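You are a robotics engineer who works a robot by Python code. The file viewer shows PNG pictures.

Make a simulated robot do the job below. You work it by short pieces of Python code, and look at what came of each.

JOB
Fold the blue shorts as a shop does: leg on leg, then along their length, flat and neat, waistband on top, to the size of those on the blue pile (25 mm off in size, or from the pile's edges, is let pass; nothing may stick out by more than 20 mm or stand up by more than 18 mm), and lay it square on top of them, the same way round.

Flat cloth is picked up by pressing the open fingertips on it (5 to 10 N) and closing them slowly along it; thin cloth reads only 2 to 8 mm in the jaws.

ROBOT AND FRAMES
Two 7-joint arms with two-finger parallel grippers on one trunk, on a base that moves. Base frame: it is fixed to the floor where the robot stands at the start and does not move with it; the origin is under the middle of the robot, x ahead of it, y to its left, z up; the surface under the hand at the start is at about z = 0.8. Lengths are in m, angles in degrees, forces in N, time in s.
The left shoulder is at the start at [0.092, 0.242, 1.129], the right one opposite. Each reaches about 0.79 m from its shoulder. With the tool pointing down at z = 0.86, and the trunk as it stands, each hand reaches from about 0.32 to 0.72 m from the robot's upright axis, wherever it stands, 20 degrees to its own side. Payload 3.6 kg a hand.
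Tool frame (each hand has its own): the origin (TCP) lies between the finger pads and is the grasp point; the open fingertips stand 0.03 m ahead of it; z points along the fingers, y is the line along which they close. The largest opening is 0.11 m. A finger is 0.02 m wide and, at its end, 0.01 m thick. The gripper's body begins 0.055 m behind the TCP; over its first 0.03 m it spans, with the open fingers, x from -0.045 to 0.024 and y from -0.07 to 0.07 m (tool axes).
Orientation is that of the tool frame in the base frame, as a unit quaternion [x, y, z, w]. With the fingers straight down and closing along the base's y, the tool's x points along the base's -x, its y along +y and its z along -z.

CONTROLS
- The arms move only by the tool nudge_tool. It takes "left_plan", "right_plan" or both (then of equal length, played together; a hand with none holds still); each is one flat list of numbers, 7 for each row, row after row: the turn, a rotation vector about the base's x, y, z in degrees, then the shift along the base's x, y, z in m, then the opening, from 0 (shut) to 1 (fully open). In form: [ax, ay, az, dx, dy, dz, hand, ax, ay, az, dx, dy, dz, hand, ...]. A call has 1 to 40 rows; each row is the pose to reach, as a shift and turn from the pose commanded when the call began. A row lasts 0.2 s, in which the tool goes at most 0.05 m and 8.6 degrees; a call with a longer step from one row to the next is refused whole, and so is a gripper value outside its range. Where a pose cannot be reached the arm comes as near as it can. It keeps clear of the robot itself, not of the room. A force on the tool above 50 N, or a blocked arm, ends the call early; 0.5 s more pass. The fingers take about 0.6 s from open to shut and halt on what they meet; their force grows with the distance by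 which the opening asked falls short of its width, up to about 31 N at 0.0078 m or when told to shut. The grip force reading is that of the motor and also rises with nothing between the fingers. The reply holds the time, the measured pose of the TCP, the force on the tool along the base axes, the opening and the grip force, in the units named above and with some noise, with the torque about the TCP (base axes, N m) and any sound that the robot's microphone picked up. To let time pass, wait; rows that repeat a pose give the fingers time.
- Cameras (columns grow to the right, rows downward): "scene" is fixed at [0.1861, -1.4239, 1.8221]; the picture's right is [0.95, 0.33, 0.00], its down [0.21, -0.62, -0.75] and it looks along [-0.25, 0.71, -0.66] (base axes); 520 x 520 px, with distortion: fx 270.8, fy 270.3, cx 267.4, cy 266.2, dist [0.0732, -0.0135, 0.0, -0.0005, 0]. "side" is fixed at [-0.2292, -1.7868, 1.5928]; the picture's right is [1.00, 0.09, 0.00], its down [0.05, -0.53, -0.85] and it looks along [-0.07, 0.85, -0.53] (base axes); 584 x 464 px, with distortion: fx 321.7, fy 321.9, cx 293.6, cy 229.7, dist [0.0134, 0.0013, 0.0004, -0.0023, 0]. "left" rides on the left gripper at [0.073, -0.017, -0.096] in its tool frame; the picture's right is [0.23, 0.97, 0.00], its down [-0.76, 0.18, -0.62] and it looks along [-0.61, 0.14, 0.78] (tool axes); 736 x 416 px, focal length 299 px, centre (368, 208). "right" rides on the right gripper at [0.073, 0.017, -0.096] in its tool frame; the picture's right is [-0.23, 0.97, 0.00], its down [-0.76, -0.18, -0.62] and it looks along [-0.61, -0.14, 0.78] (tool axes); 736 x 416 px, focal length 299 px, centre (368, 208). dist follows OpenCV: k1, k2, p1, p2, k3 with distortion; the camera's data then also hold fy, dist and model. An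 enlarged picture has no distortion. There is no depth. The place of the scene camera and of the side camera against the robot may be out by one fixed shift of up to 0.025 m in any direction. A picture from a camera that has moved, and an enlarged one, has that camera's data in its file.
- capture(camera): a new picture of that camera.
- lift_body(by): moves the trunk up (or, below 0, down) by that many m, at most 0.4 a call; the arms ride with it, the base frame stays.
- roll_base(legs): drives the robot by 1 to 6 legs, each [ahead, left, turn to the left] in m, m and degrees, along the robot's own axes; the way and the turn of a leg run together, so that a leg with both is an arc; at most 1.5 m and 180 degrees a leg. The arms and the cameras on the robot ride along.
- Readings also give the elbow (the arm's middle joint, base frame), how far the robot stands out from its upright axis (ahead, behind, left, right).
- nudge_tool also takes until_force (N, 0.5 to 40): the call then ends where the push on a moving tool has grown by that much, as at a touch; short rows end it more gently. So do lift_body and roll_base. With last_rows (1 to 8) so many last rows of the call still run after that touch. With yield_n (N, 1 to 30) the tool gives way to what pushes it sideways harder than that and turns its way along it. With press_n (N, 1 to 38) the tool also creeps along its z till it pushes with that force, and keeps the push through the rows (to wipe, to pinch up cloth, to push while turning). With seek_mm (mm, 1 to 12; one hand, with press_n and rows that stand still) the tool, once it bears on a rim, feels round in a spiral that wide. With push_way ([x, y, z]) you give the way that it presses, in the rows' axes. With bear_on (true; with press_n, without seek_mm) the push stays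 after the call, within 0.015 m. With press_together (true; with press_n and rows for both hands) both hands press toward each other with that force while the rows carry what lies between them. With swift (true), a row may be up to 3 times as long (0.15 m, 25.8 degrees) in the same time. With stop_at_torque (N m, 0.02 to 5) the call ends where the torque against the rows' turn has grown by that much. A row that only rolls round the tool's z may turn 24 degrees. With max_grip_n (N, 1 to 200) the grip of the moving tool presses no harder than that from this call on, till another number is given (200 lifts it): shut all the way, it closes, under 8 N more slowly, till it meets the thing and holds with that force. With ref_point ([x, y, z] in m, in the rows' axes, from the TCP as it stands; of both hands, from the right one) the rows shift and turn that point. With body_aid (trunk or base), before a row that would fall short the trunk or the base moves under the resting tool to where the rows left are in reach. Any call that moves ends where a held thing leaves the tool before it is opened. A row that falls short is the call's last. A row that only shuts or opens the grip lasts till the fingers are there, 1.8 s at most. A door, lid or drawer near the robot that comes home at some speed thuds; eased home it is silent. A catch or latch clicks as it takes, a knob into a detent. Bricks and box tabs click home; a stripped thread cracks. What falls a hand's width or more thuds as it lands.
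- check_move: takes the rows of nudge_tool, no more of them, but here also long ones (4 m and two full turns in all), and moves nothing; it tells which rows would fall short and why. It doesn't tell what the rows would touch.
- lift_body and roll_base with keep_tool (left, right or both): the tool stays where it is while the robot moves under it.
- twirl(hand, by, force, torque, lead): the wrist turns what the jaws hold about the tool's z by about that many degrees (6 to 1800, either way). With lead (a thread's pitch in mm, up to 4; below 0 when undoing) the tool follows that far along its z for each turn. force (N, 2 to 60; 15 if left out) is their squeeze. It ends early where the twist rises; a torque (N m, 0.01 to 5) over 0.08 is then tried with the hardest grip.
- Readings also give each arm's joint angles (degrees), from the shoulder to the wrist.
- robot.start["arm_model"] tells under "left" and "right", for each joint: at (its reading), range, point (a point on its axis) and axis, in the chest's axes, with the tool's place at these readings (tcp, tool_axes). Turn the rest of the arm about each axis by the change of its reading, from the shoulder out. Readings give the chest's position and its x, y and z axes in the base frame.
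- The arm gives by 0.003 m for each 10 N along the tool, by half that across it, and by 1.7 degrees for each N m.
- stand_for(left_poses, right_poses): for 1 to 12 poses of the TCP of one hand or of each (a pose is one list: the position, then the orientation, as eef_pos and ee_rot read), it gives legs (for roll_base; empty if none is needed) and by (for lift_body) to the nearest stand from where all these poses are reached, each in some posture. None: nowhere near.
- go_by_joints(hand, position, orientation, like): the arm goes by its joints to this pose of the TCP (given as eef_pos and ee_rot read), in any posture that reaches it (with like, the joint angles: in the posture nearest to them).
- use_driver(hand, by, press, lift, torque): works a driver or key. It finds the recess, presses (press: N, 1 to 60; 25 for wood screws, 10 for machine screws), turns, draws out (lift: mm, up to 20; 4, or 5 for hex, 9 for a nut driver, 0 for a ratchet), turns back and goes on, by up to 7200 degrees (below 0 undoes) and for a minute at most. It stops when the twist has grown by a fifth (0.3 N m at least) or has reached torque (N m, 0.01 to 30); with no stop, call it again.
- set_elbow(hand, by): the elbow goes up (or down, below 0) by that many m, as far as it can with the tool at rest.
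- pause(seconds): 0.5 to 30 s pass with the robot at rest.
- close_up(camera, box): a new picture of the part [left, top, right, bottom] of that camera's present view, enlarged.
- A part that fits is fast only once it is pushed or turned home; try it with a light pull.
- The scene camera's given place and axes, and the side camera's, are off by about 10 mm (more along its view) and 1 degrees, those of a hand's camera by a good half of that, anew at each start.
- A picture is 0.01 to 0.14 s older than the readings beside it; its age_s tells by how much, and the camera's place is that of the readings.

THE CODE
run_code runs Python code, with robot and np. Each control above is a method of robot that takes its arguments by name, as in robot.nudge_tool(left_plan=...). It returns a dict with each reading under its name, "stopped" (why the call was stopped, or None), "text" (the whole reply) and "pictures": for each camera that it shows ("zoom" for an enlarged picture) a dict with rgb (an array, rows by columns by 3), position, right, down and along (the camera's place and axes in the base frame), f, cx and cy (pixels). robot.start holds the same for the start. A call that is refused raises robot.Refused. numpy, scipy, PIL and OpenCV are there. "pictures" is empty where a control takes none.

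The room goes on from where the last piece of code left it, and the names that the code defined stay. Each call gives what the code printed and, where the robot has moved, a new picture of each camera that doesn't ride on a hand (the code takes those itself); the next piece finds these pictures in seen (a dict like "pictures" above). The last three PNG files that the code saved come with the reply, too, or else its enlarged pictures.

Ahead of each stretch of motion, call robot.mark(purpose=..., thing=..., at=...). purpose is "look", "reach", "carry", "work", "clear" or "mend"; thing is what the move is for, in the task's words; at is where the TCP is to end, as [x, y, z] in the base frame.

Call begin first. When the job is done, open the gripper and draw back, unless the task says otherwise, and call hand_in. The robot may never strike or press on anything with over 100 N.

Request:
begin()

```text
The code runs in /workdir/runs/start0.
clock: 0.0
left_eef_pos: [0.3513, -0.0093, 1.1394]
left_ee_rot: [0.001, 1.0, 0.0, 0.003]
left_contact_force: [0.0, 0.0, 0.0]
left_moment: [0.0, 0.0, 0.0]
left_finger_gap: 0.1099
left_gripper_force: 0.0
left_joint angles: [144.7, 12.1, -95.5, 105.0, 163.0, -101.3, 119.8]
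left_elbow: [0.321, 0.279, 1.34]
right_eef_pos: [0.2872, -0.3743, 1.0513]
right_ee_rot: [-0.003, 1.0, 0.002, -0.001]
right_contact_force: [0.0, 0.0, 0.0]
right_moment: [0.0, 0.0, 0.0]
right_finger_gap: 0.1099
right_gripper_force: 0.0
right_joint angles: [37.5, 131.1, -18.6, 139.8, 149.0, -84.4, 51.7]
right_elbow: [0.03, -0.4829, 1.319]
trunk travel left (down, up): [-0.246, 0.517]
robot x, y, heading: [0.0004, -0.0012, 0.3]
stands out: [0.41, 0.27, 0.33, 0.56]
chest position: [0.0725, -0.0002, 1.1327]
chest axes: [[0.9797, 0.0, -0.2006], [0.0, 1.0, 0.0002], [0.2006, -0.0002, 0.9797]]
at 0 s; pictures: scene, side
```

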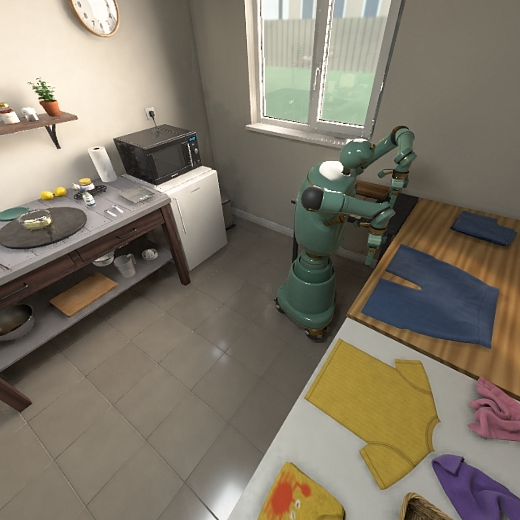

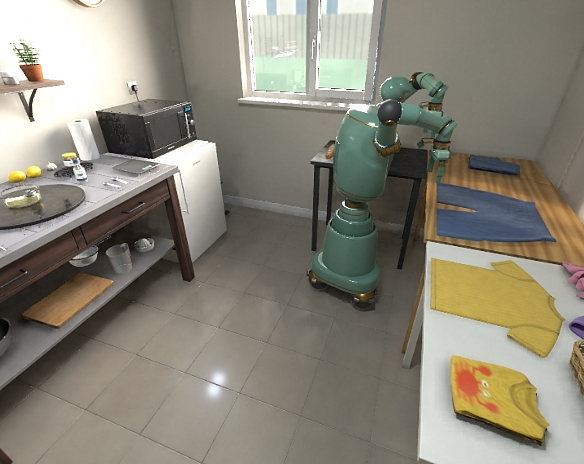

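```python
import json
print(robot.start.keys())
print(robot.start['arm_model'])
for k,v in robot.start['pictures'].items():
    print(k,{a:b for a,b in v.items() if a!='rgb'})
from PIL import Image
a=robot.close_up(camera='scene',box=[340,190,520,370])
b=robot.close_up(camera='side',box=[410,130,584,270])
print(a['pictures'].keys(), {x:y for x,y in a['pictures']['zoom'].items() if x!='rgb'})
Image.fromarray(a['pictures']['zoom']['rgb']).save('a.png')
Image.fromarray(b['pictures']['zoom']['rgb']).save('b.png')
L=robot.capture(camera='left');R=robot.capture(camera='right')
im=np.vstack([L['pictures']['left']['rgb'],R['pictures']['right']['rgb']])
Image.fromarray(im).save('c.png')
print(L['text'])
```

```text
dict_keys(['stopped', 'text', 'clock', 'left_eef_pos', 'left_ee_rot', 'left_contact_force', 'left_moment', 'left_finger_gap', 'left_gripper_force', 'left_joint angles', 'left_elbow', 'right_eef_pos', 'right_ee_rot', 'right_contact_force', 'right_moment', 'right_finger_gap', 'right_gripper_force', 'right_joint angles', 'right_elbow', 'trunk travel left (down, up)', 'robot x, y, heading', 'stands out', 'chest position', 'chest axes', 'pictures', 'arm_model'])
{'left': {'at': [144.71, 12.1, -95.51, 104.97, 163.0, -101.26, 119.75], 'range': [[-66.0, 170.0], [-23.0, 147.0], [-147.0, 147.0], [2.0, 144.0], [-164.0, 164.0], [-164.0, 164.0], [-172.0, 172.0]], 'point': [[0.0195, 0.1739, 0.0002], [0.0195, 0.2419, 0.0001], [0.0723, 0.2615, 0.0749], [0.2014, 0.2789, 0.2526], [0.2231, 0.1859, 0.2672], [0.2321, -0.0089, 0.2486], [0.2435, -0.0089, 0.1947]], 'axis': [[0.0, -1.0, 0.0002], [-0.8165, 0.0001, 0.5774], [-0.5646, -0.2097, -0.7983], [0.8011, 0.0938, -0.5911], [-0.0463, 0.9944, 0.095], [-0.8376, 0.4321, 0.3342], [-0.2061, 0.0012, 0.9785]], 'slides': [False, False, False, False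, False, False, False], 'tcp': [0.2713, -0.0091, 0.0626], 'tool_axes': [[-0.9785, 0.0024, -0.2061], [0.0026, 1.0, -0.0007], [0.2061, -0.0012, -0.9785]]}, 'right': {'at': [37.52, 131.13, -18.6, 139.8, 148.97, -84.36, 51.73], 'range': [[-66.0, 170.0], [-23.0, 147.0], [-147.0, 147.0], [2.0, 144.0], [-164.0, 164.0], [-164.0, 164.0], [-172.0, 172.0]], 'point': [[0.0195, -0.1735, 0.0002], [0.0195, -0.2415, 0.0002], [-0.0181, -0.312, 0.0491], [-0.0794, -0.4826, 0.1743], [0.0147, -0.4609, 0.179], [0.1881, -0.3748, 0.1499], [0.1991, -0.3745, 0.096]], 'axis': [[0.0, -1.0, 0.0002], [-0.7929, -0.0001, -0.6094], [-0.4008, -0.7532, 0.5216], [-0.1822, 0.6235, 0.7603], [0.8856, 0.4399, -0.1486], [0.7688, -0.5311, -0.3561], [0.1993, 0.0039, -0.9799]], 'slides': [False, False, False, False, False, False, False], 'tcp': [0.226, -0.374, -0.0363], 'tool_axes': [[-0.9799, -0.0048, -0.1994], [-0.0055, 1.0, 0.0029], [0.1993, 0.0039, -0.9799]]}}
scene {'position': array([ 0.1861, -1.4239,  1.8221]), 'right': array([0.9452, 0.3264, 0.    ]), 'down': array([ 0.2149, -0.6223, -0.7527]), 'along': array([-0.2457,  0.7115, -0.6584]), 'f': 270.8, 'cx': 267.4, 'cy': 266.2, 'fy': 270.3, 'dist': array([ 0.0732, -0.0135,  0.    , -0.0005,  0.    ]), 'model': 'radial', 'age_s': 0.123}
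right {'position': array([ 0.2146, -0.3582,  1.1478]), 'right': array([0.2231, 0.9748, 0.0048]), 'down': array([ 0.7636, -0.1778,  0.6207]), 'along': array([ 0.6058, -0.1349, -0.7841]), 'f': 299.0, 'cx': 368.0, 'cy': 208.0, 'age_s': 0.115}
left {'position': array([ 0.2787, -0.0264,  1.2356]), 'right': array([-2.244e-01,  9.745e-01, -7.000e-04]), 'down': array([0.7592, 0.1752, 0.6268]), 'along': array([ 0.611 ,  0.1401, -0.7791]), 'f': 299.0, 'cx': 368.0, 'cy': 208.0, 'age_s': 0.1}
side {'position': array([-0.2292, -1.7868,  1.5928]), 'right': array([0.9962, 0.0867, 0.    ]), 'down': array([ 0.0457, -0.5258, -0.8494]), 'along': array([-0.0736,  0.8462, -0.5278]), 'f': 321.7, 'cx': 293.6, 'cy': 229.7, 'fy': 321.9, 'dist': array([ 0.0134,  0.0013,  0.0004, -0.0023,  0.    ]), 'model': 'radial', 'age_s': 0.104}
dict_keys(['zoom']) {'position': array([ 0.1861, -1.4239,  1.8221]), 'right': array([0.9452, 0.3264, 0.    ]), 'down': array([ 0.2149, -0.6223, -0.7527]), 'along': array([-0.2457,  0.7115, -0.6584]), 'f': 790.8, 'cx': -196.4, 'cy': 220.6, 'age_s': 0.123}
taken
at 0 s; pictures: a.png, b.png, c.png
```

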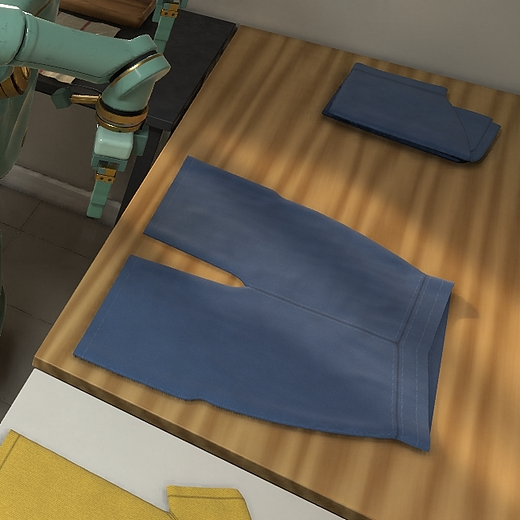

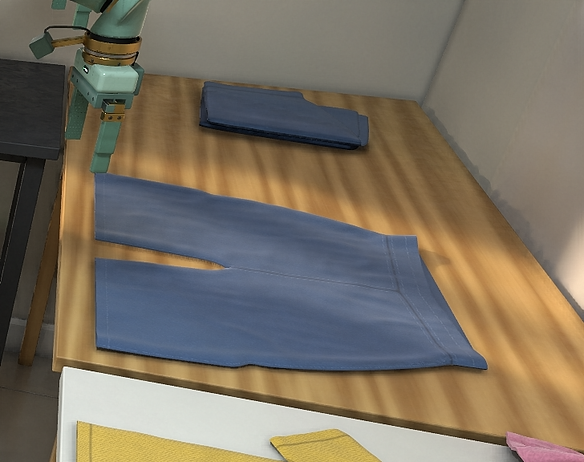

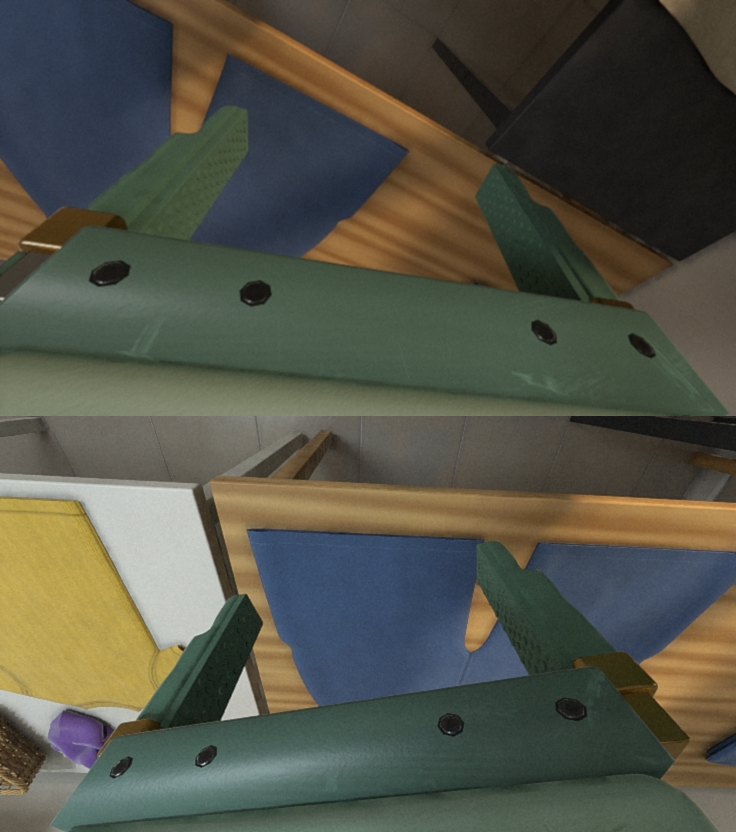

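```python
S0=robot.start['pictures']
def zoom(cam,box,name=None):
    r=robot.close_up(camera=cam,box=box)['pictures']['zoom']
    if name: Image.fromarray(r['rgb']).save(name)
    return r
zs1=zoom('scene',[440,195,520,275],'a.png')
zd1=zoom('side',[460,140,532,190],'b.png')
zr=zoom('right',[640,290,736,370],'c.png')
```

```text
at 0 s; pictures: a.png, b.png, c.png
```

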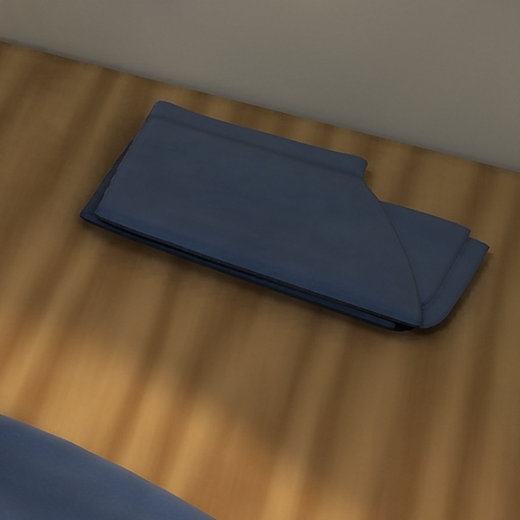

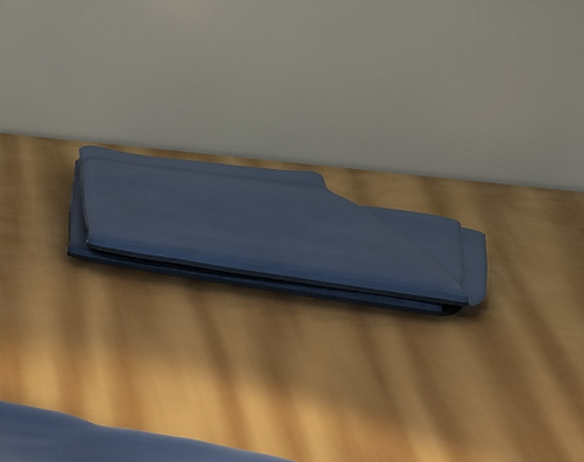

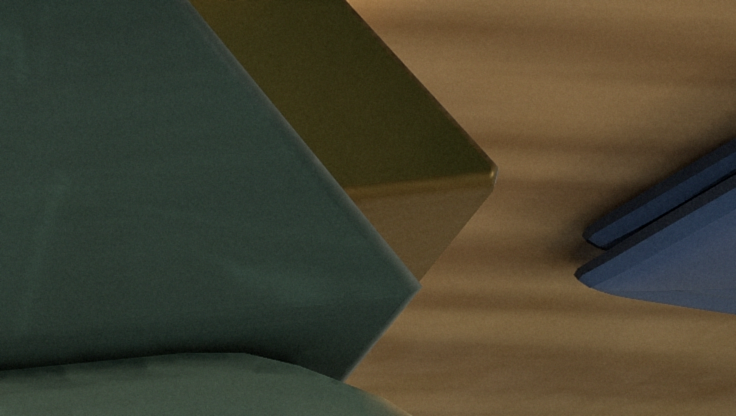

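```python
import cv2
def proj(c,P):
    P=np.asarray(P,float); d=P-np.array(c['position'])
    x=d@np.array(c['right']); y=d@np.array(c['down']); z=d@np.array(c['along'])
    x=x/z;y=y/z
    if c.get('dist') is not None:
        k1,k2,p1,p2,k3=c['dist']; r2=x*x+y*y; s=1+k1*r2+k2*r2**2+k3*r2**3
        x,y=x*s+2*p1*x*y+p2*(r2+2*x*x), y*s+p1*(r2+2*y*y)+2*p2*x*y
    return np.stack([c['f']*x+c['cx'],c.get('fy',c['f'])*y+c['cy']],-1),z
def ray(c,uv):
    x=(uv[0]-c['cx'])/c['f']; y=(uv[1]-c['cy'])/c.get('fy',c['f'])
    if c.get('dist') is not None:
        x,y=cv2.undistortPoints(np.array([[[x,y]]],float),np.eye(3),np.array(c['dist'],float))[0,0]
    d=x*np.array(c['right'])+y*np.array(c['down'])+np.array(c['along'])
    return np.array(c['position'],float),d/np.linalg.norm(d)
def onz(c,uv,z):
    o,d=ray(c,uv); return o+d*(z-o[2])/d[2]
def tri(*obs):
    A=np.zeros((3,3));b=np.zeros(3);rs=[ray(c,uv) for c,uv in obs]
    for o,d in rs:
        M=np.eye(3)-np.outer(d,d);A+=M;b+=M@o
    p=np.linalg.solve(A,b)
    return p,[float(np.linalg.norm(np.cross(p-o,d))) for o,d in rs]
def top(c,z,xr,yr,res=0.001,grid=0.05):
    # picture: up = +x, left = +y
    xs=np.arange(xr[1],xr[0],-res); ys=np.arange(yr[1],yr[0],-res)
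    X,Y=np.meshgrid(xs,ys,indexing='ij')
    uv,zz=proj(c,np.stack([X,Y,np.full_like(X,z)],-1))
    uv[zz<=0]=-1e3
    im=cv2.remap(np.ascontiguousarray(c['rgb']),uv[...,0].astype('f4'),uv[...,1].astype('f4'),cv2.INTER_CUBIC)
    if grid:
        ov=im.copy()
        for x in np.arange(np.ceil(xr[0]/grid)*grid,xr[1],grid):
            r=int(round((xr[1]-x)/res)); cv2.line(ov,(0,r),(im.shape[1],r),(255,255,255),1); cv2.putText(im,'%.2f'%x,(2,r-2),0,0.4,(255,255,0),1);cv2.putText(ov,'%.2f'%x,(2,r-2),0,0.4,(255,255,0),1)
        for y in np.arange(np.ceil(yr[0]/grid)*grid,yr[1],grid):
            r=int(round((yr[1]-y)/res)); cv2.line(ov,(r,0),(r,im.shape[0]),(255,255,255),1); cv2.putText(im,'%.2f'%y,(r+2,12),0,0.35,(255,255,0),1);cv2.putText(ov,'%.2f'%y,(r+2,12),0,0.35,(255,255,0),1)
        im=cv2.addWeighted(im,0.8,ov,0.2,0)
    return im
def save(im,n): Image.fromarray(im).save(n)
A0=a['pictures']['zoom'];B0=b['pictures']['zoom'];L0=L['pictures']['left'];R0=R['pictures']['right']
pts={'hemR_out':[(A0,(74,355)),(B0,(97,348)),(R0,(248,529-416))],
'hemR_in':[(A0,(131,255)),(B0,(95,258)),(L0,(171,23))],
'hemL_in':[(A0,(144,233)),(B0,(95,239)),(L0,(228,55)),(R0,(538,543-416))],
'hemL_out':[(A0,(188,156)),(B0,(95,173)),(L0,(408,150))],
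'crotch':[(A0,(247,286)),(B0,(228,267)),(R0,(472,652-416))],
'waistR':[(A0,(429,452)),(B0,(487,369))],
'waistL':[(A0,(453,283)),(B0,(417,236))],
'tablecorner':[(A0,(34,359)),(B0,(54,358)),(R0,(212,481-416))]}
np.set_printoptions(precision=4,suppress=True)
for k,v in pts.items():
    print(k,*tri(*v))
    print('    ',[onz(c,uv,0.8)[:2] for c,uv in v])
```

```text
hemR_out [ 0.3168 -0.5148  0.8119] [0.0173977467981879, 0.009333191983688243, 0.009537607585634928]
     [array([ 0.3343, -0.4915]), array([ 0.3142, -0.5084]), array([ 0.3114, -0.5243])]
hemR_in [ 0.3928 -0.2442  0.8131] [0.020614035814380084, 0.012546603855365804, 0.009880952262250574]
     [array([ 0.4153, -0.2119]), array([ 0.3875, -0.2387]), array([ 0.3867, -0.2543])]
hemL_in [ 0.4104 -0.1823  0.8125] [0.02624805419374519, 0.010754217359941871, 0.005479783166917217, 0.011930298823722468]
     [array([ 0.437 , -0.1394]), array([ 0.4066, -0.1708]), array([ 0.4085, -0.1872]), array([ 0.4072, -0.187 ])]
hemL_out [0.4906 0.0913 0.8178] [0.027419018016753057, 0.016746125055866926, 0.011834859753279992]
     [array([0.5221, 0.1531]), array([0.4842, 0.1047]), array([0.4884, 0.088 ])]
crotch [ 0.5905 -0.2581  0.8058] [0.022112661768977856, 0.008488414315061851, 0.016105455147567362]
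     [array([ 0.6145, -0.2282]), array([ 0.5855, -0.2514]), array([ 0.5771, -0.2682])]
waistR [ 0.8571 -0.4774  0.7719] [0.006392086913979445, 0.006392086913979316]
     [array([ 0.843 , -0.5078]), array([ 0.8168, -0.5164])]
waistL [ 0.988  -0.0504  0.7667] [0.005668552862827116, 0.005668552862827217]
     [array([ 0.9656, -0.099 ]), array([ 0.9372, -0.1138])]
tablecorner [ 0.2593 -0.5322  0.8023] [0.014783902252693123, 0.010125936138791154, 0.006413942981037418]
     [array([ 0.2732, -0.5214]), array([ 0.249 , -0.5391]), array([ 0.2545, -0.5375])]
at 0 s; pictures: none, as the robot has not moved
```

```python
A1=zoom('scene',[350,195,520,365]);B1=zoom('side',[420,135,570,255])
save(top(A1,0.8,(0.2,1.1),(-0.65,0.65),0.00125),'a.png')
save(top(B1,0.8,(0.2,1.1),(-0.65,0.65),0.00125),'b.png')
save(np.hstack([top(zs1,0.82,(0.5,1.05),(0.15,0.65),0.001),top(zd1,0.82,(0.5,1.05),(0.15,0.65),0.001)]),'c.png')
```

```text
at 0 s; pictures: a.png, b.png, c.png
```

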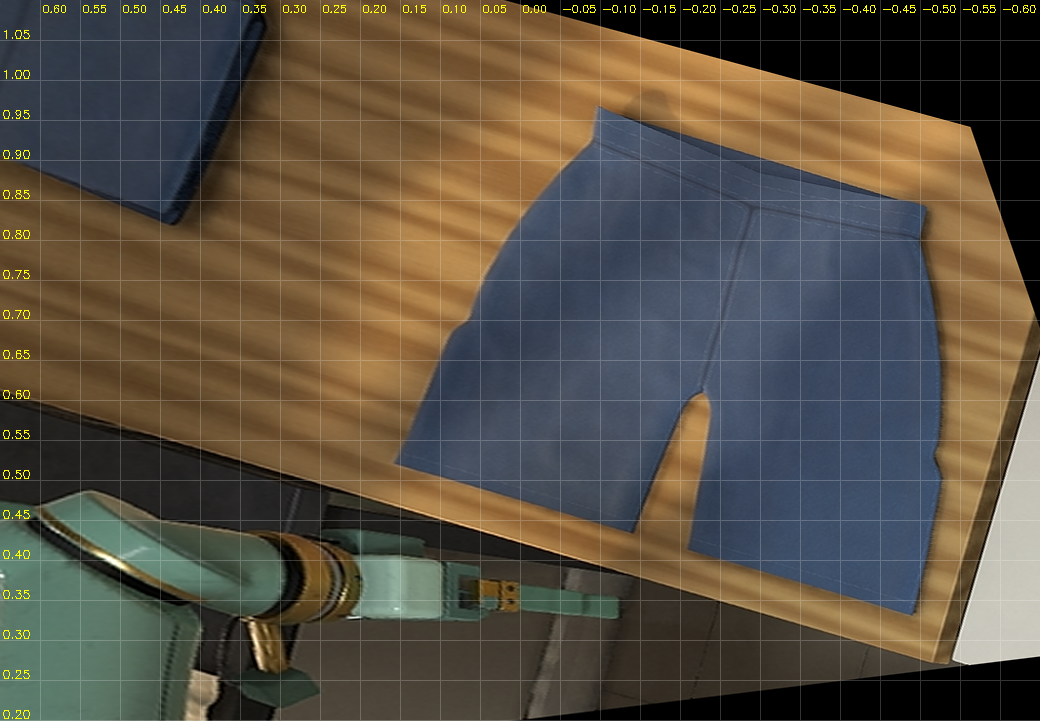

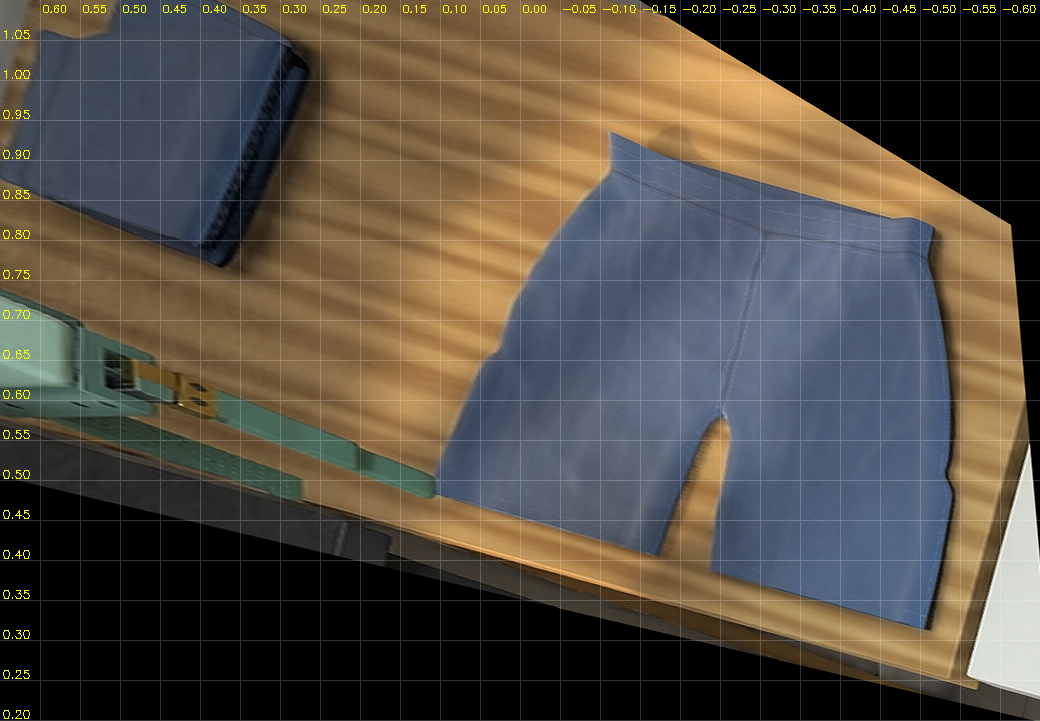

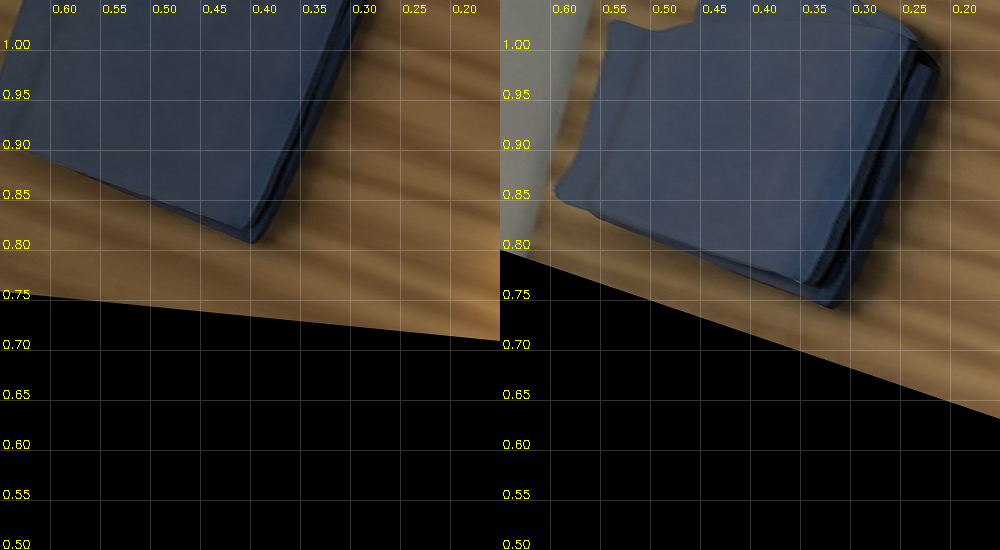

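```python
def tiles(cam,centers,half=14,size=260,cols=4):
    # enlarged tiles around centres (in the full picture's pixels); returns picture and the cameras
    ims=[];cs=[]
    for (u,v) in centers:
        z=robot.close_up(camera=cam,box=[int(u-half),int(v-half),int(u+half),int(v+half)])['pictures']['zoom']
        h,w=z['rgb'].shape[:2]; s=size/min(h,w)
        im=cv2.resize(z['rgb'],None,fx=s,fy=s,interpolation=cv2.INTER_AREA)
        ox=(im.shape[1]-size)//2; oy=(im.shape[0]-size)//2
        im=im[oy:oy+size,ox:ox+size].copy()
        c=dict(z); c['f']=z['f']*s; c['cx']=(z['cx']+.5)*s-.5-ox; c['cy']=(z['cy']+.5)*s-.5-oy; c['rgb']=im
        ims.append(im);cs.append(c)
    while len(ims)%cols: ims.append(np.zeros_like(ims[0]))
    out=np.vstack([np.hstack(ims[i:i+cols]) for i in range(0,len(ims),cols)])
    for i,c in enumerate(cs):
        c['cx']+= (i%cols)*size; c['cy']+=(i//cols)*size
    return out,cs
Sc=S0['scene'];Sd=S0['side']
def tofull(z,full,uv):
    o,d=ray(z,uv); return proj(full,o+d)[0]
cA=[tofull(A0,Sc,p) for p in [(74,355),(135,245),(188,156),(247,286),(429,452),(453,283),(34,359),(97,210),(237,26),(399,343),(196,400),(275,193)]]
cB=[tofull(B0,Sd,p) for p in [(97,348),(95,248),(95,173),(228,267),(487,369),(417,236),(54,358),(88,150),(418,102),(400,291),(246,366),(213,194)]]
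imA,TA=tiles('scene',cA,half=16);imB,TB=tiles('side',cB,half=16)
save(imA,'a.png');save(imB,'b.png')
print(TA[0]['f'],TB[0]['f'])
save(cv2.resize(np.vstack([L0['rgb'][:300],R0['rgb'][:300]]),None,fx=2,fy=2,interpolation=cv2.INTER_CUBIC),'c.png')
```

```text
2206.3 2616.658008658009
at 0 s; pictures: a.png, b.png, c.png
```

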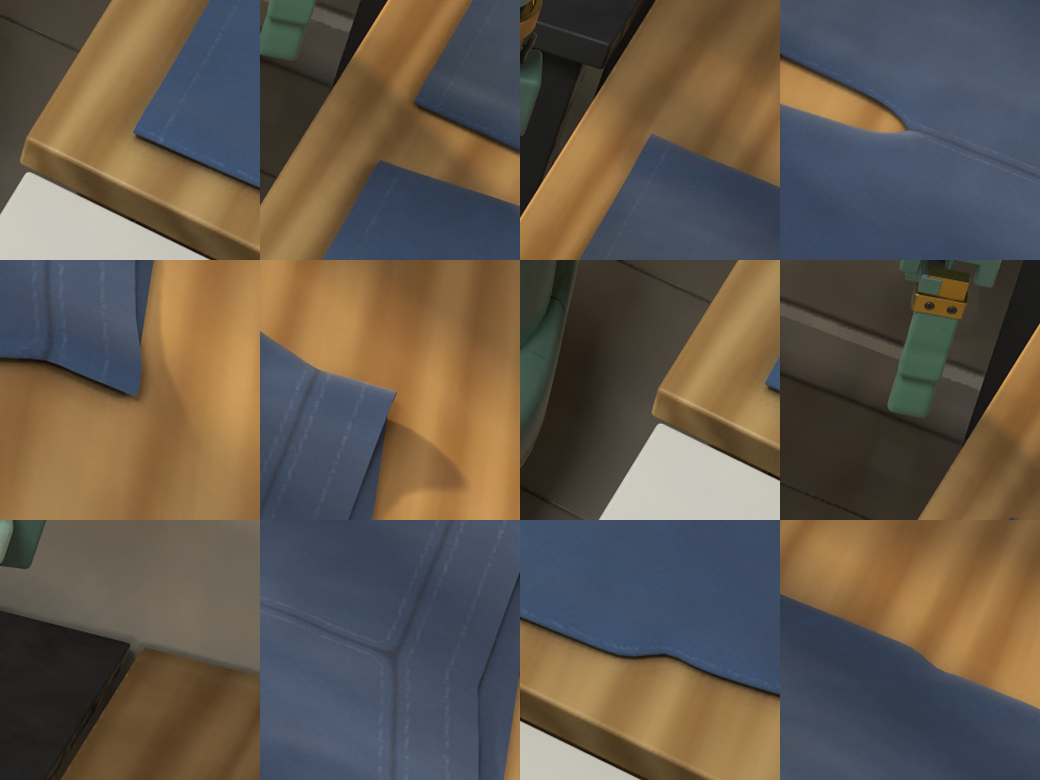

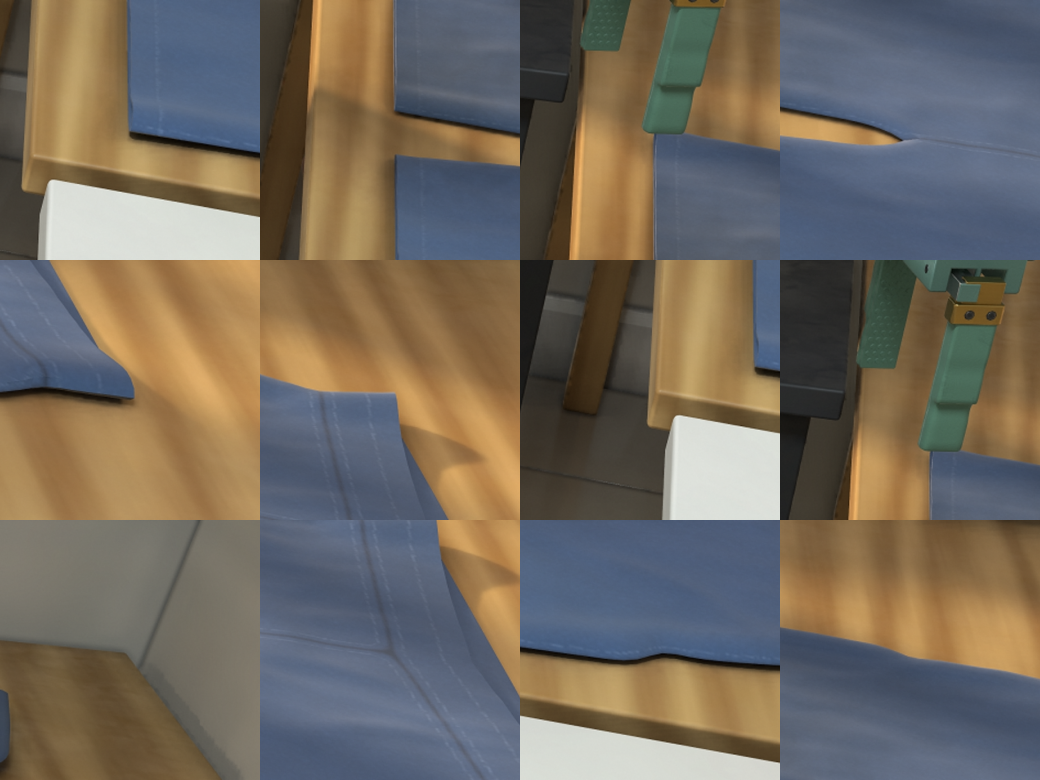

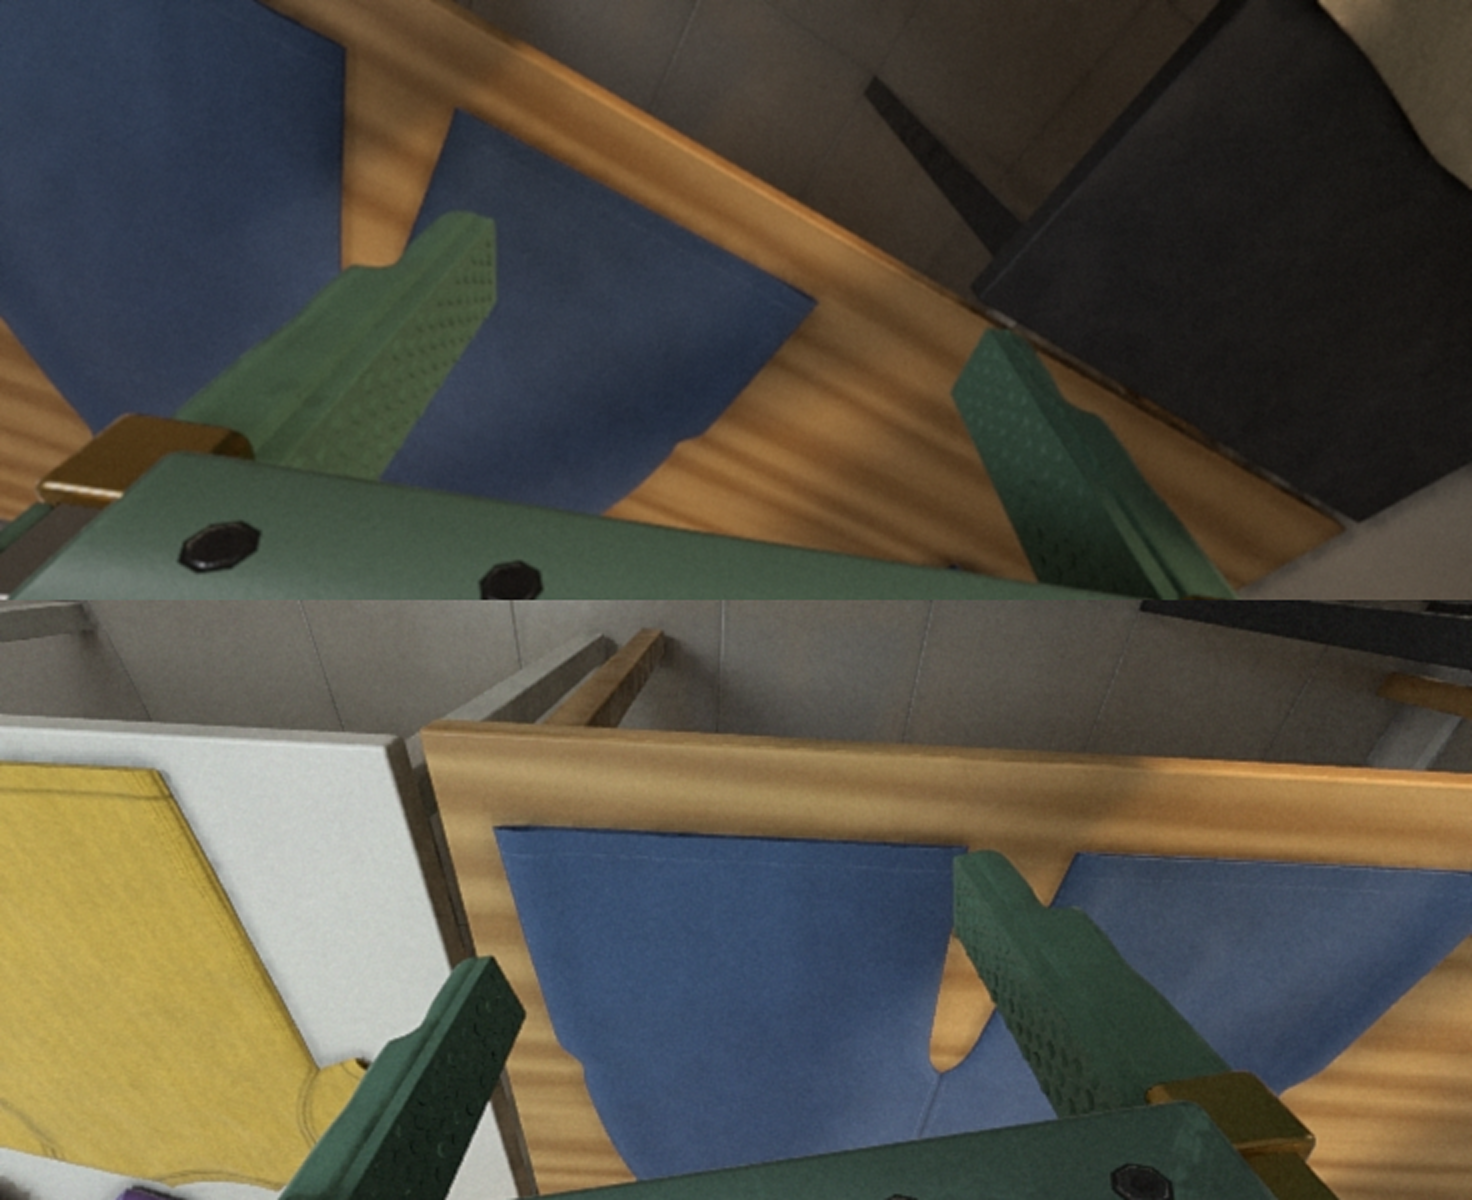

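```python
from scipy.optimize import least_squares
from scipy.spatial.transform import Rotation as Rot
def f2(p,row): return ((p[0]+.5)/2-.5,(p[1]-600*row+.5)/2-.5)
OBS=[] # (camkey, cam, uv, name, sigma_px)
def add(key,c,uv,name,s): OBS.append((key,c,np.array(uv,float),name,s))
for i,uv,n in [(0,(134,133),'hRo'),(1,(380,160),'hRi'),(1,(415,103),'hLi'),(2,(652,134),'hLo'),(3,(908,128),'cr'),(4,(138,397),'wR'),(5,(396,393),'wL'),(6,(660,389),'tc'),(8,(145,647),'tc2'),(8,(130,642),'bk2'),(9,(396,654),'wj'),(10,(667,655),'nR'),(11,(938,668),'nL'),(6,(660,424),'wt'),(7,(906,416),'fR-')]:
    add('scene',TA[i],uv,n,2.5 if n[0]!='n' else 6)
for i,uv,n in [(0,(130,131),'hRo'),(1,(396,155),'hRi'),(1,(395,110),'hLi'),(2,(655,135),'hLo'),(3,(904,141),'cr'),(4,(133,399),'wR'),(5,(396,394),'wL'),(6,(653,391),'tc'),(9,(390,652),'wj'),(10,(664,654),'nR'),(11,(913,657),'nL'),(6,(676,416),'wt'),(7,(941,450),'fR-'),(7,(877,367),'fR+')]:
    add('side',TB[i],uv,n,2.5 if n[0]!='n' else 6)
for uv,n in [((346,47),'hRi'),((456,108),'hLi'),((817,301),'hLo'),((680,443),'nL'),((1343,526),'tc2'),((1357,520),'bk2'),((985,302),'bk1')]:
    add('left',L0,f2(uv,0),n,0.7 if n[0]!='n' else 2)
for uv,n in [((495,828),'hRo'),((1076,854),'hLi'),((941,1073),'cr'),((424,731),'tc'),((392,744),'wt'),((582,1062),'nR')]:
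    add('right',R0,f2(uv,1),n,0.7 if n[0]!='n' else 2)
OBS=[o for o in OBS if o[3]!='bk1']
KNOWN={'fR-':(np.array([0.2872,-0.3743-0.062,1.0513-0.03]),0.004),'fR+':(np.array([0.2872,-0.3743+0.056,1.0513-0.03]),0.004)}
SAMEZ={'hRo':0.004,'hRi':0.004,'hLi':0.004,'hLo':0.004,'cr':0.004,'tc':0,'tc2':0,'wj':0.006,'nR':0.004,'nL':0.004}
def adj(c,p):
    c=dict(c);Rm=Rot.from_rotvec(p[3:]).as_matrix()
    c['position']=np.array(c['position'])+p[:3]
    for k in('right','down','along'): c[k]=Rm@np.array(c[k])
    return c
def adjh(c,p):
    # correction in the camera's own axes
    M=np.array([c['right'],c['down'],c['along']]).T
    return adj(c,np.r_[M@p[:3],M@p[3:]])
keys=['scene','side','left','right']
def BA(zt_prior=(0.8,0.02)):
    names=sorted(set(o[3] for o in OBS))
    P0=[]
    for n in names:
        ob=[(o[1],o[2]) for o in OBS if o[3]==n]
        P0.append(KNOWN[n][0] if n in KNOWN else (tri(*ob)[0] if len(ob)>1 else onz(*ob[0],0.8)))
    x0=np.r_[np.zeros(24),0.8,np.ravel(P0)]
    def res(x):
        r=[];P=dict(zip(names,x[25:].reshape(-1,3)))
        for k,c,uv,n,s in OBS:
            i=keys.index(k); r+=list((proj(adjh(c,x[6*i:6*i+6]),P[n])[0]-uv)/s)
        for i,k in enumerate(keys):
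            r+=list(x[6*i:6*i+3]/(0.018 if i<2 else 0.005))+list(x[6*i+3:6*i+6]/np.radians(1 if i<2 else 0.6))
        for n,(p,s) in KNOWN.items():
            if n in P: r+=list((P[n]-p)/s)
        for n,dz in SAMEZ.items(): r.append((P[n][2]-x[24]-dz)/0.002)
        r.append((x[24]-zt_prior[0])/zt_prior[1])
        return np.array(r)
    s=least_squares(res,x0,loss='soft_l1',x_scale=0.01)
    P=dict(zip(names,s.x[25:].reshape(-1,3)))
    C={k:s.x[6*i:6*i+6] for i,k in enumerate(keys)}
    return C,P,s.x[24],s
CAL,PT,ZT,s=BA()
print(ZT,s.cost)
for k in keys: print(k,CAL[k][:3],np.degrees(CAL[k][3:]))
for n in PT: print(n,PT[n])
print(np.round(s.fun[:2*len(OBS)],1))
```

```text
0.797180358380846 7.063764544765961
scene [ 0.0053 -0.0027  0.0081] [-0.7553 -1.0813  0.4147]
side [-0.0048  0.0114  0.0041] [0.3256 0.2652 0.2385]
left [0.0014 0.0001 0.0008] [ 0.0946  0.0637 -0.1859]
right [ 0.0009 -0.0009 -0.0016] [-0.1042  0.0504  0.1224]
bk2 [0.6075 0.7446 0.7963]
cr [ 0.5776 -0.2693  0.8008]
fR+ [ 0.2874 -0.3182  1.0218]
fR- [ 0.2878 -0.4389  1.0215]
hLi [ 0.4065 -0.1855  0.801 ]
hLo [0.4859 0.0894 0.802 ]
hRi [ 0.3868 -0.2505  0.801 ]
hRo [ 0.3102 -0.5223  0.8033]
nL [0.6616 0.0077 0.8014]
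nR [ 0.5016 -0.5463  0.8008]
tc [ 0.254  -0.5384  0.7958]
tc2 [0.6192 0.7374 0.7969]
wL [ 0.9038 -0.173   0.8207]
wR [ 0.8048 -0.5393  0.8035]
wj [ 0.8014 -0.3295  0.8032]
wt [ 0.2571 -0.561   0.7931]
[-0.   0.3 -0.2 -0.   0.  -0.4  0.2  1.1  0.1  0.4 -0.1 -0.2  0.   0.
  0.   0.1 -0.3 -0.2  0.  -0.1 -0.1 -0.2 -0.1  0.   0.5 -0.1 -0.2 -0.2
  0.2 -0.3  0.4  0.1 -0.6  0.   0.4  0.1  0.4 -0.4 -0.4 -0.4  0.2  0.1
 -0.  -0.   1.6 -0.6  0.1  0.2 -0.2 -0.1 -0.4  0.3 -1.2  0.2 -0.2  0.3
 -0.   0.  -0.2  0.4  0.  -0.1  0.4 -0.4 -0.  -0.1 -0.1  0.2 -0.  -0.1
  0.2 -0.4 -0.  -0.  -0.   0.1 -0.1 -0.5  0.   0.7 -0.   0.5]
at 0 s; pictures: none, as the robot has not moved
```

```python
TH=np.radians(-16.0)
U=np.array([np.cos(TH),np.sin(TH),0]);V=np.array([-np.sin(TH),np.cos(TH),0]);Z=np.array([0,0,1.])
def W(u,v,z=0): return u*U+v*V+z*Z
def T(p): p=np.asarray(p); return np.array([p@U,p@V,p[2]])
def cal(k,c): return adjh(c,CAL[k])
def topT(c,z,ur,vr,res=0.001,grid=0.05,gain=1.0):
    us=np.arange(ur[1],ur[0],-res); vs=np.arange(vr[1],vr[0],-res)
    X,Y=np.meshgrid(us,vs,indexing='ij')
    P=X[...,None]*U+Y[...,None]*V+z*Z
    uv,zz=proj(c,P); uv[zz<=0]=-1e3
    im=cv2.remap(np.ascontiguousarray(c['rgb']),uv[...,0].astype('f4'),uv[...,1].astype('f4'),cv2.INTER_CUBIC)
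    im=np.clip(im*float(gain),0,255).astype('u1')
    if grid:
        ov=im.copy()
        for x in np.arange(np.ceil(ur[0]/grid)*grid,ur[1],grid):
            r=int(round((ur[1]-x)/res)); cv2.line(ov,(0,r),(im.shape[1],r),(255,255,255),1)
            for m in(im,ov): cv2.putText(m,'%.2f'%x,(2,r-2),0,0.4,(255,255,0),1)
        for y in np.arange(np.ceil(vr[0]/grid)*grid,vr[1],grid):
            r=int(round((vr[1]-y)/res)); cv2.line(ov,(r,0),(r,im.shape[0]),(255,255,255),1)
            for m in(im,ov): cv2.putText(m,'%.2f'%y,(r+2,12),0,0.33,(255,255,0),1)
        im=cv2.addWeighted(im,0.8,ov,0.2,0)
    return im
for n in PT: print(n,T(PT[n]))
save(topT(cal('scene',A1),0.802,(0.3,1.1),(-0.5,0.95),0.00125,gain=1.3),'a.png')
zs1=zoom('scene',[445,200,520,255]); zd1=zoom('side',[462,145,528,185])
save(np.hstack([topT(cal('scene',zs1),0.83,(0.55,1.05),(0.45,0.95),0.001,gain=1.7),topT(cal('side',zd1),0.83,(0.55,1.05),(0.45,0.95),0.001,gain=1.5)]),'b.png')
g=lambda im,k=1.8:np.clip(im*k,0,255).astype('u1')
p1=cv2.resize(g(zs1['rgb']),None,fx=2,fy=2,interpolation=cv2.INTER_CUBIC);p2=cv2.resize(g(zd1['rgb'],1.6),None,fx=2,fy=2,interpolation=cv2.INTER_CUBIC)
print(p1.shape,p2.shape)
out=np.zeros((p1.shape[0]+p2.shape[0],max(p1.shape[1],p2.shape[1]),3),'u1');out[:p1.shape[0],:p1.shape[1]]=p1;out[p1.shape[0]:,:p2.shape[1]]=p2
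save(out,'c.png')
```

```text
bk2 [0.3787 0.8833 0.7963]
cr [ 0.6295 -0.0996  0.8008]
fR+ [ 0.364  -0.2266  1.0218]
fR- [ 0.3976 -0.3425  1.0215]
hLi [ 0.4419 -0.0663  0.801 ]
hLo [0.4425 0.2199 0.802 ]
hRi [ 0.4409 -0.1342  0.801 ]
hRo [ 0.4422 -0.4166  0.8033]
nL [0.6339 0.1898 0.8014]
nR [ 0.6327 -0.3869  0.8008]
tc [ 0.3926 -0.4475  0.7958]
tc2 [0.392  0.8796 0.7969]
wL [0.9165 0.0828 0.8207]
wR [ 0.9223 -0.2966  0.8035]
wj [ 0.8612 -0.0958  0.8032]
wt [ 0.4018 -0.4684  0.7931]
(1040, 1040, 3) (924, 1168, 3)
at 0 s; pictures: a.png, b.png, c.png
```

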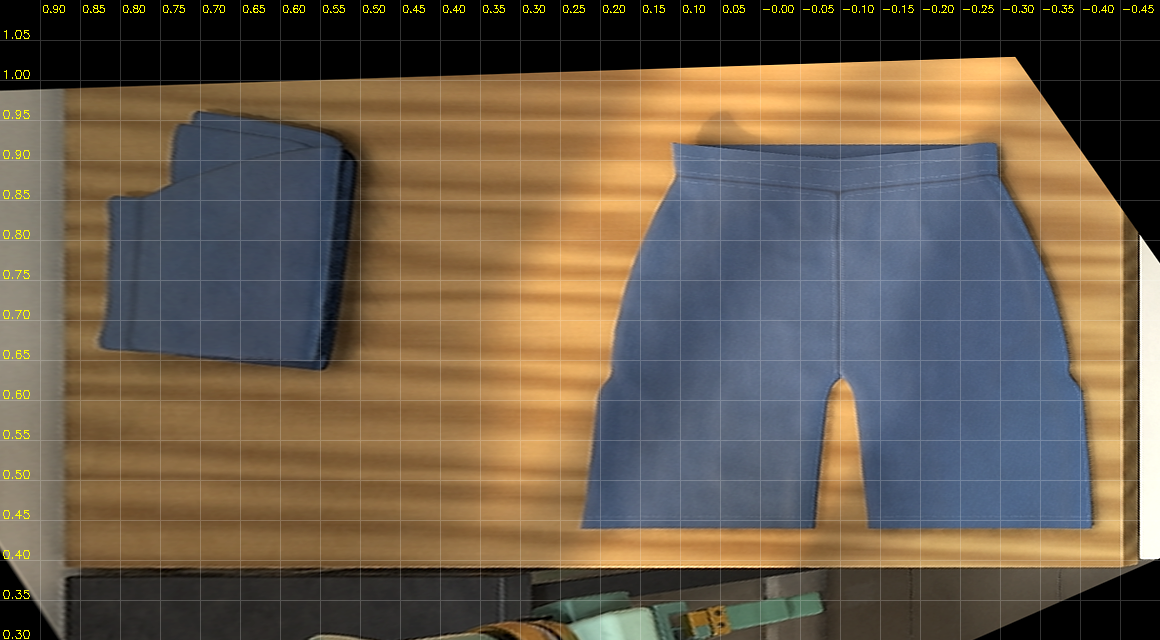

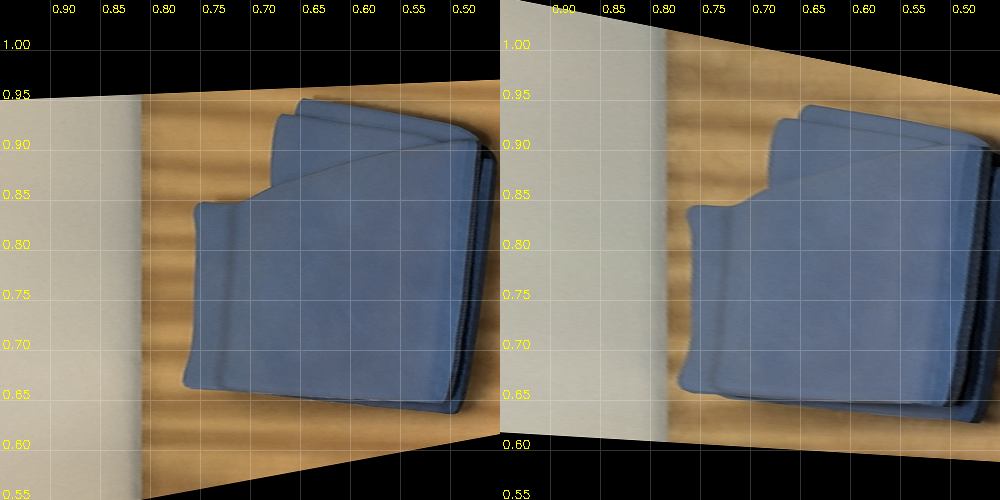

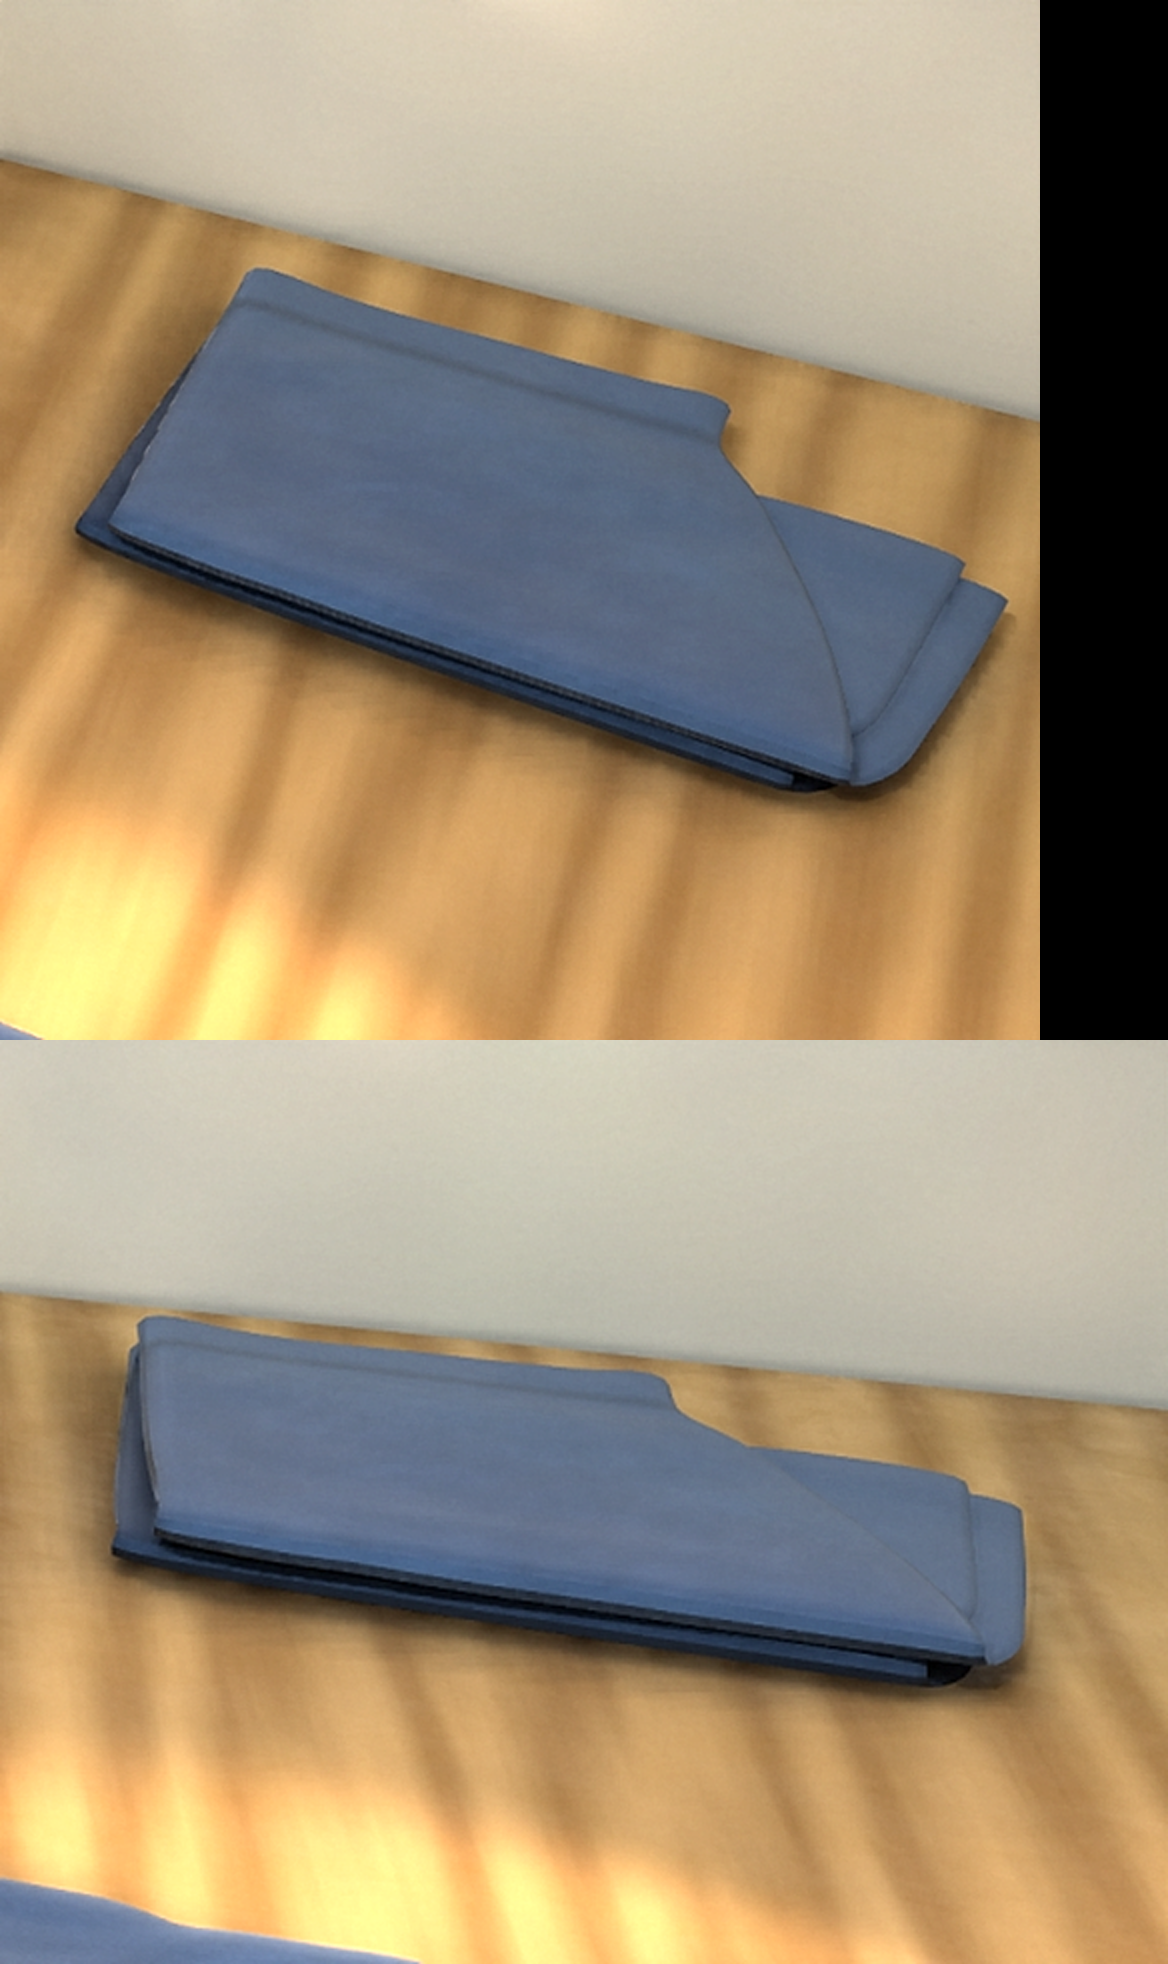

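```python
cs,cd=cal('scene',zs1),cal('side',zd1)
def pp(a,b):
    p,e=tri((cs,((a[0]+.5)/2-.5,(a[1]+.5)/2-.5)),(cd,((b[0]+.5)/2-.5,(b[1]-1040+.5)/2-.5)))
    return T(p),np.round(e[0],4)
for n,a_,b_ in [('waist near',(252,269),(141,1319)),('band seam near',(233,303),(140,1342)),('waist far',(729,402),(668,1378)),('band seam far',(720,445),(678,1411)),('hem1 far',(965,563),(967,1482)),('hem2 far',(1007,599),(1021,1505)),('fold near top',(110,524),(156,1531)),('fold near low',(77,528),(113,1548)),('fold far top',(852,780),(985,1657)),('fold far low',(794,778),(928,1668))]:
    print(n,*pp(a_,b_))
z1=zoom('side',[290,110,460,320],'a.png'); z2=zoom('scene',[260,130,440,350],'b.png')
z3=zoom('right',[690,300,736,360],'c.png')
```

```text
waist near [0.662  0.7718 0.8269] 0.0018
band seam near [0.6588 0.7324 0.8288] 0.0028
waist far [0.8464 0.7533 0.831 ] 0.0011
band seam far [0.8466 0.7195 0.8283] 0.0019
hem1 far [0.9373 0.678  0.8258] 0.0012
hem2 far [0.9528 0.6608 0.8244] 0.0017
fold near top [0.6475 0.518  0.8246] 0.001
fold near low [0.6374 0.5305 0.8121] 0.0013
fold far top [0.912  0.4919 0.8215] 0.0015
fold far low [0.896  0.4915 0.8155] 0.0012
at 0 s; pictures: a.png, b.png, c.png
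```

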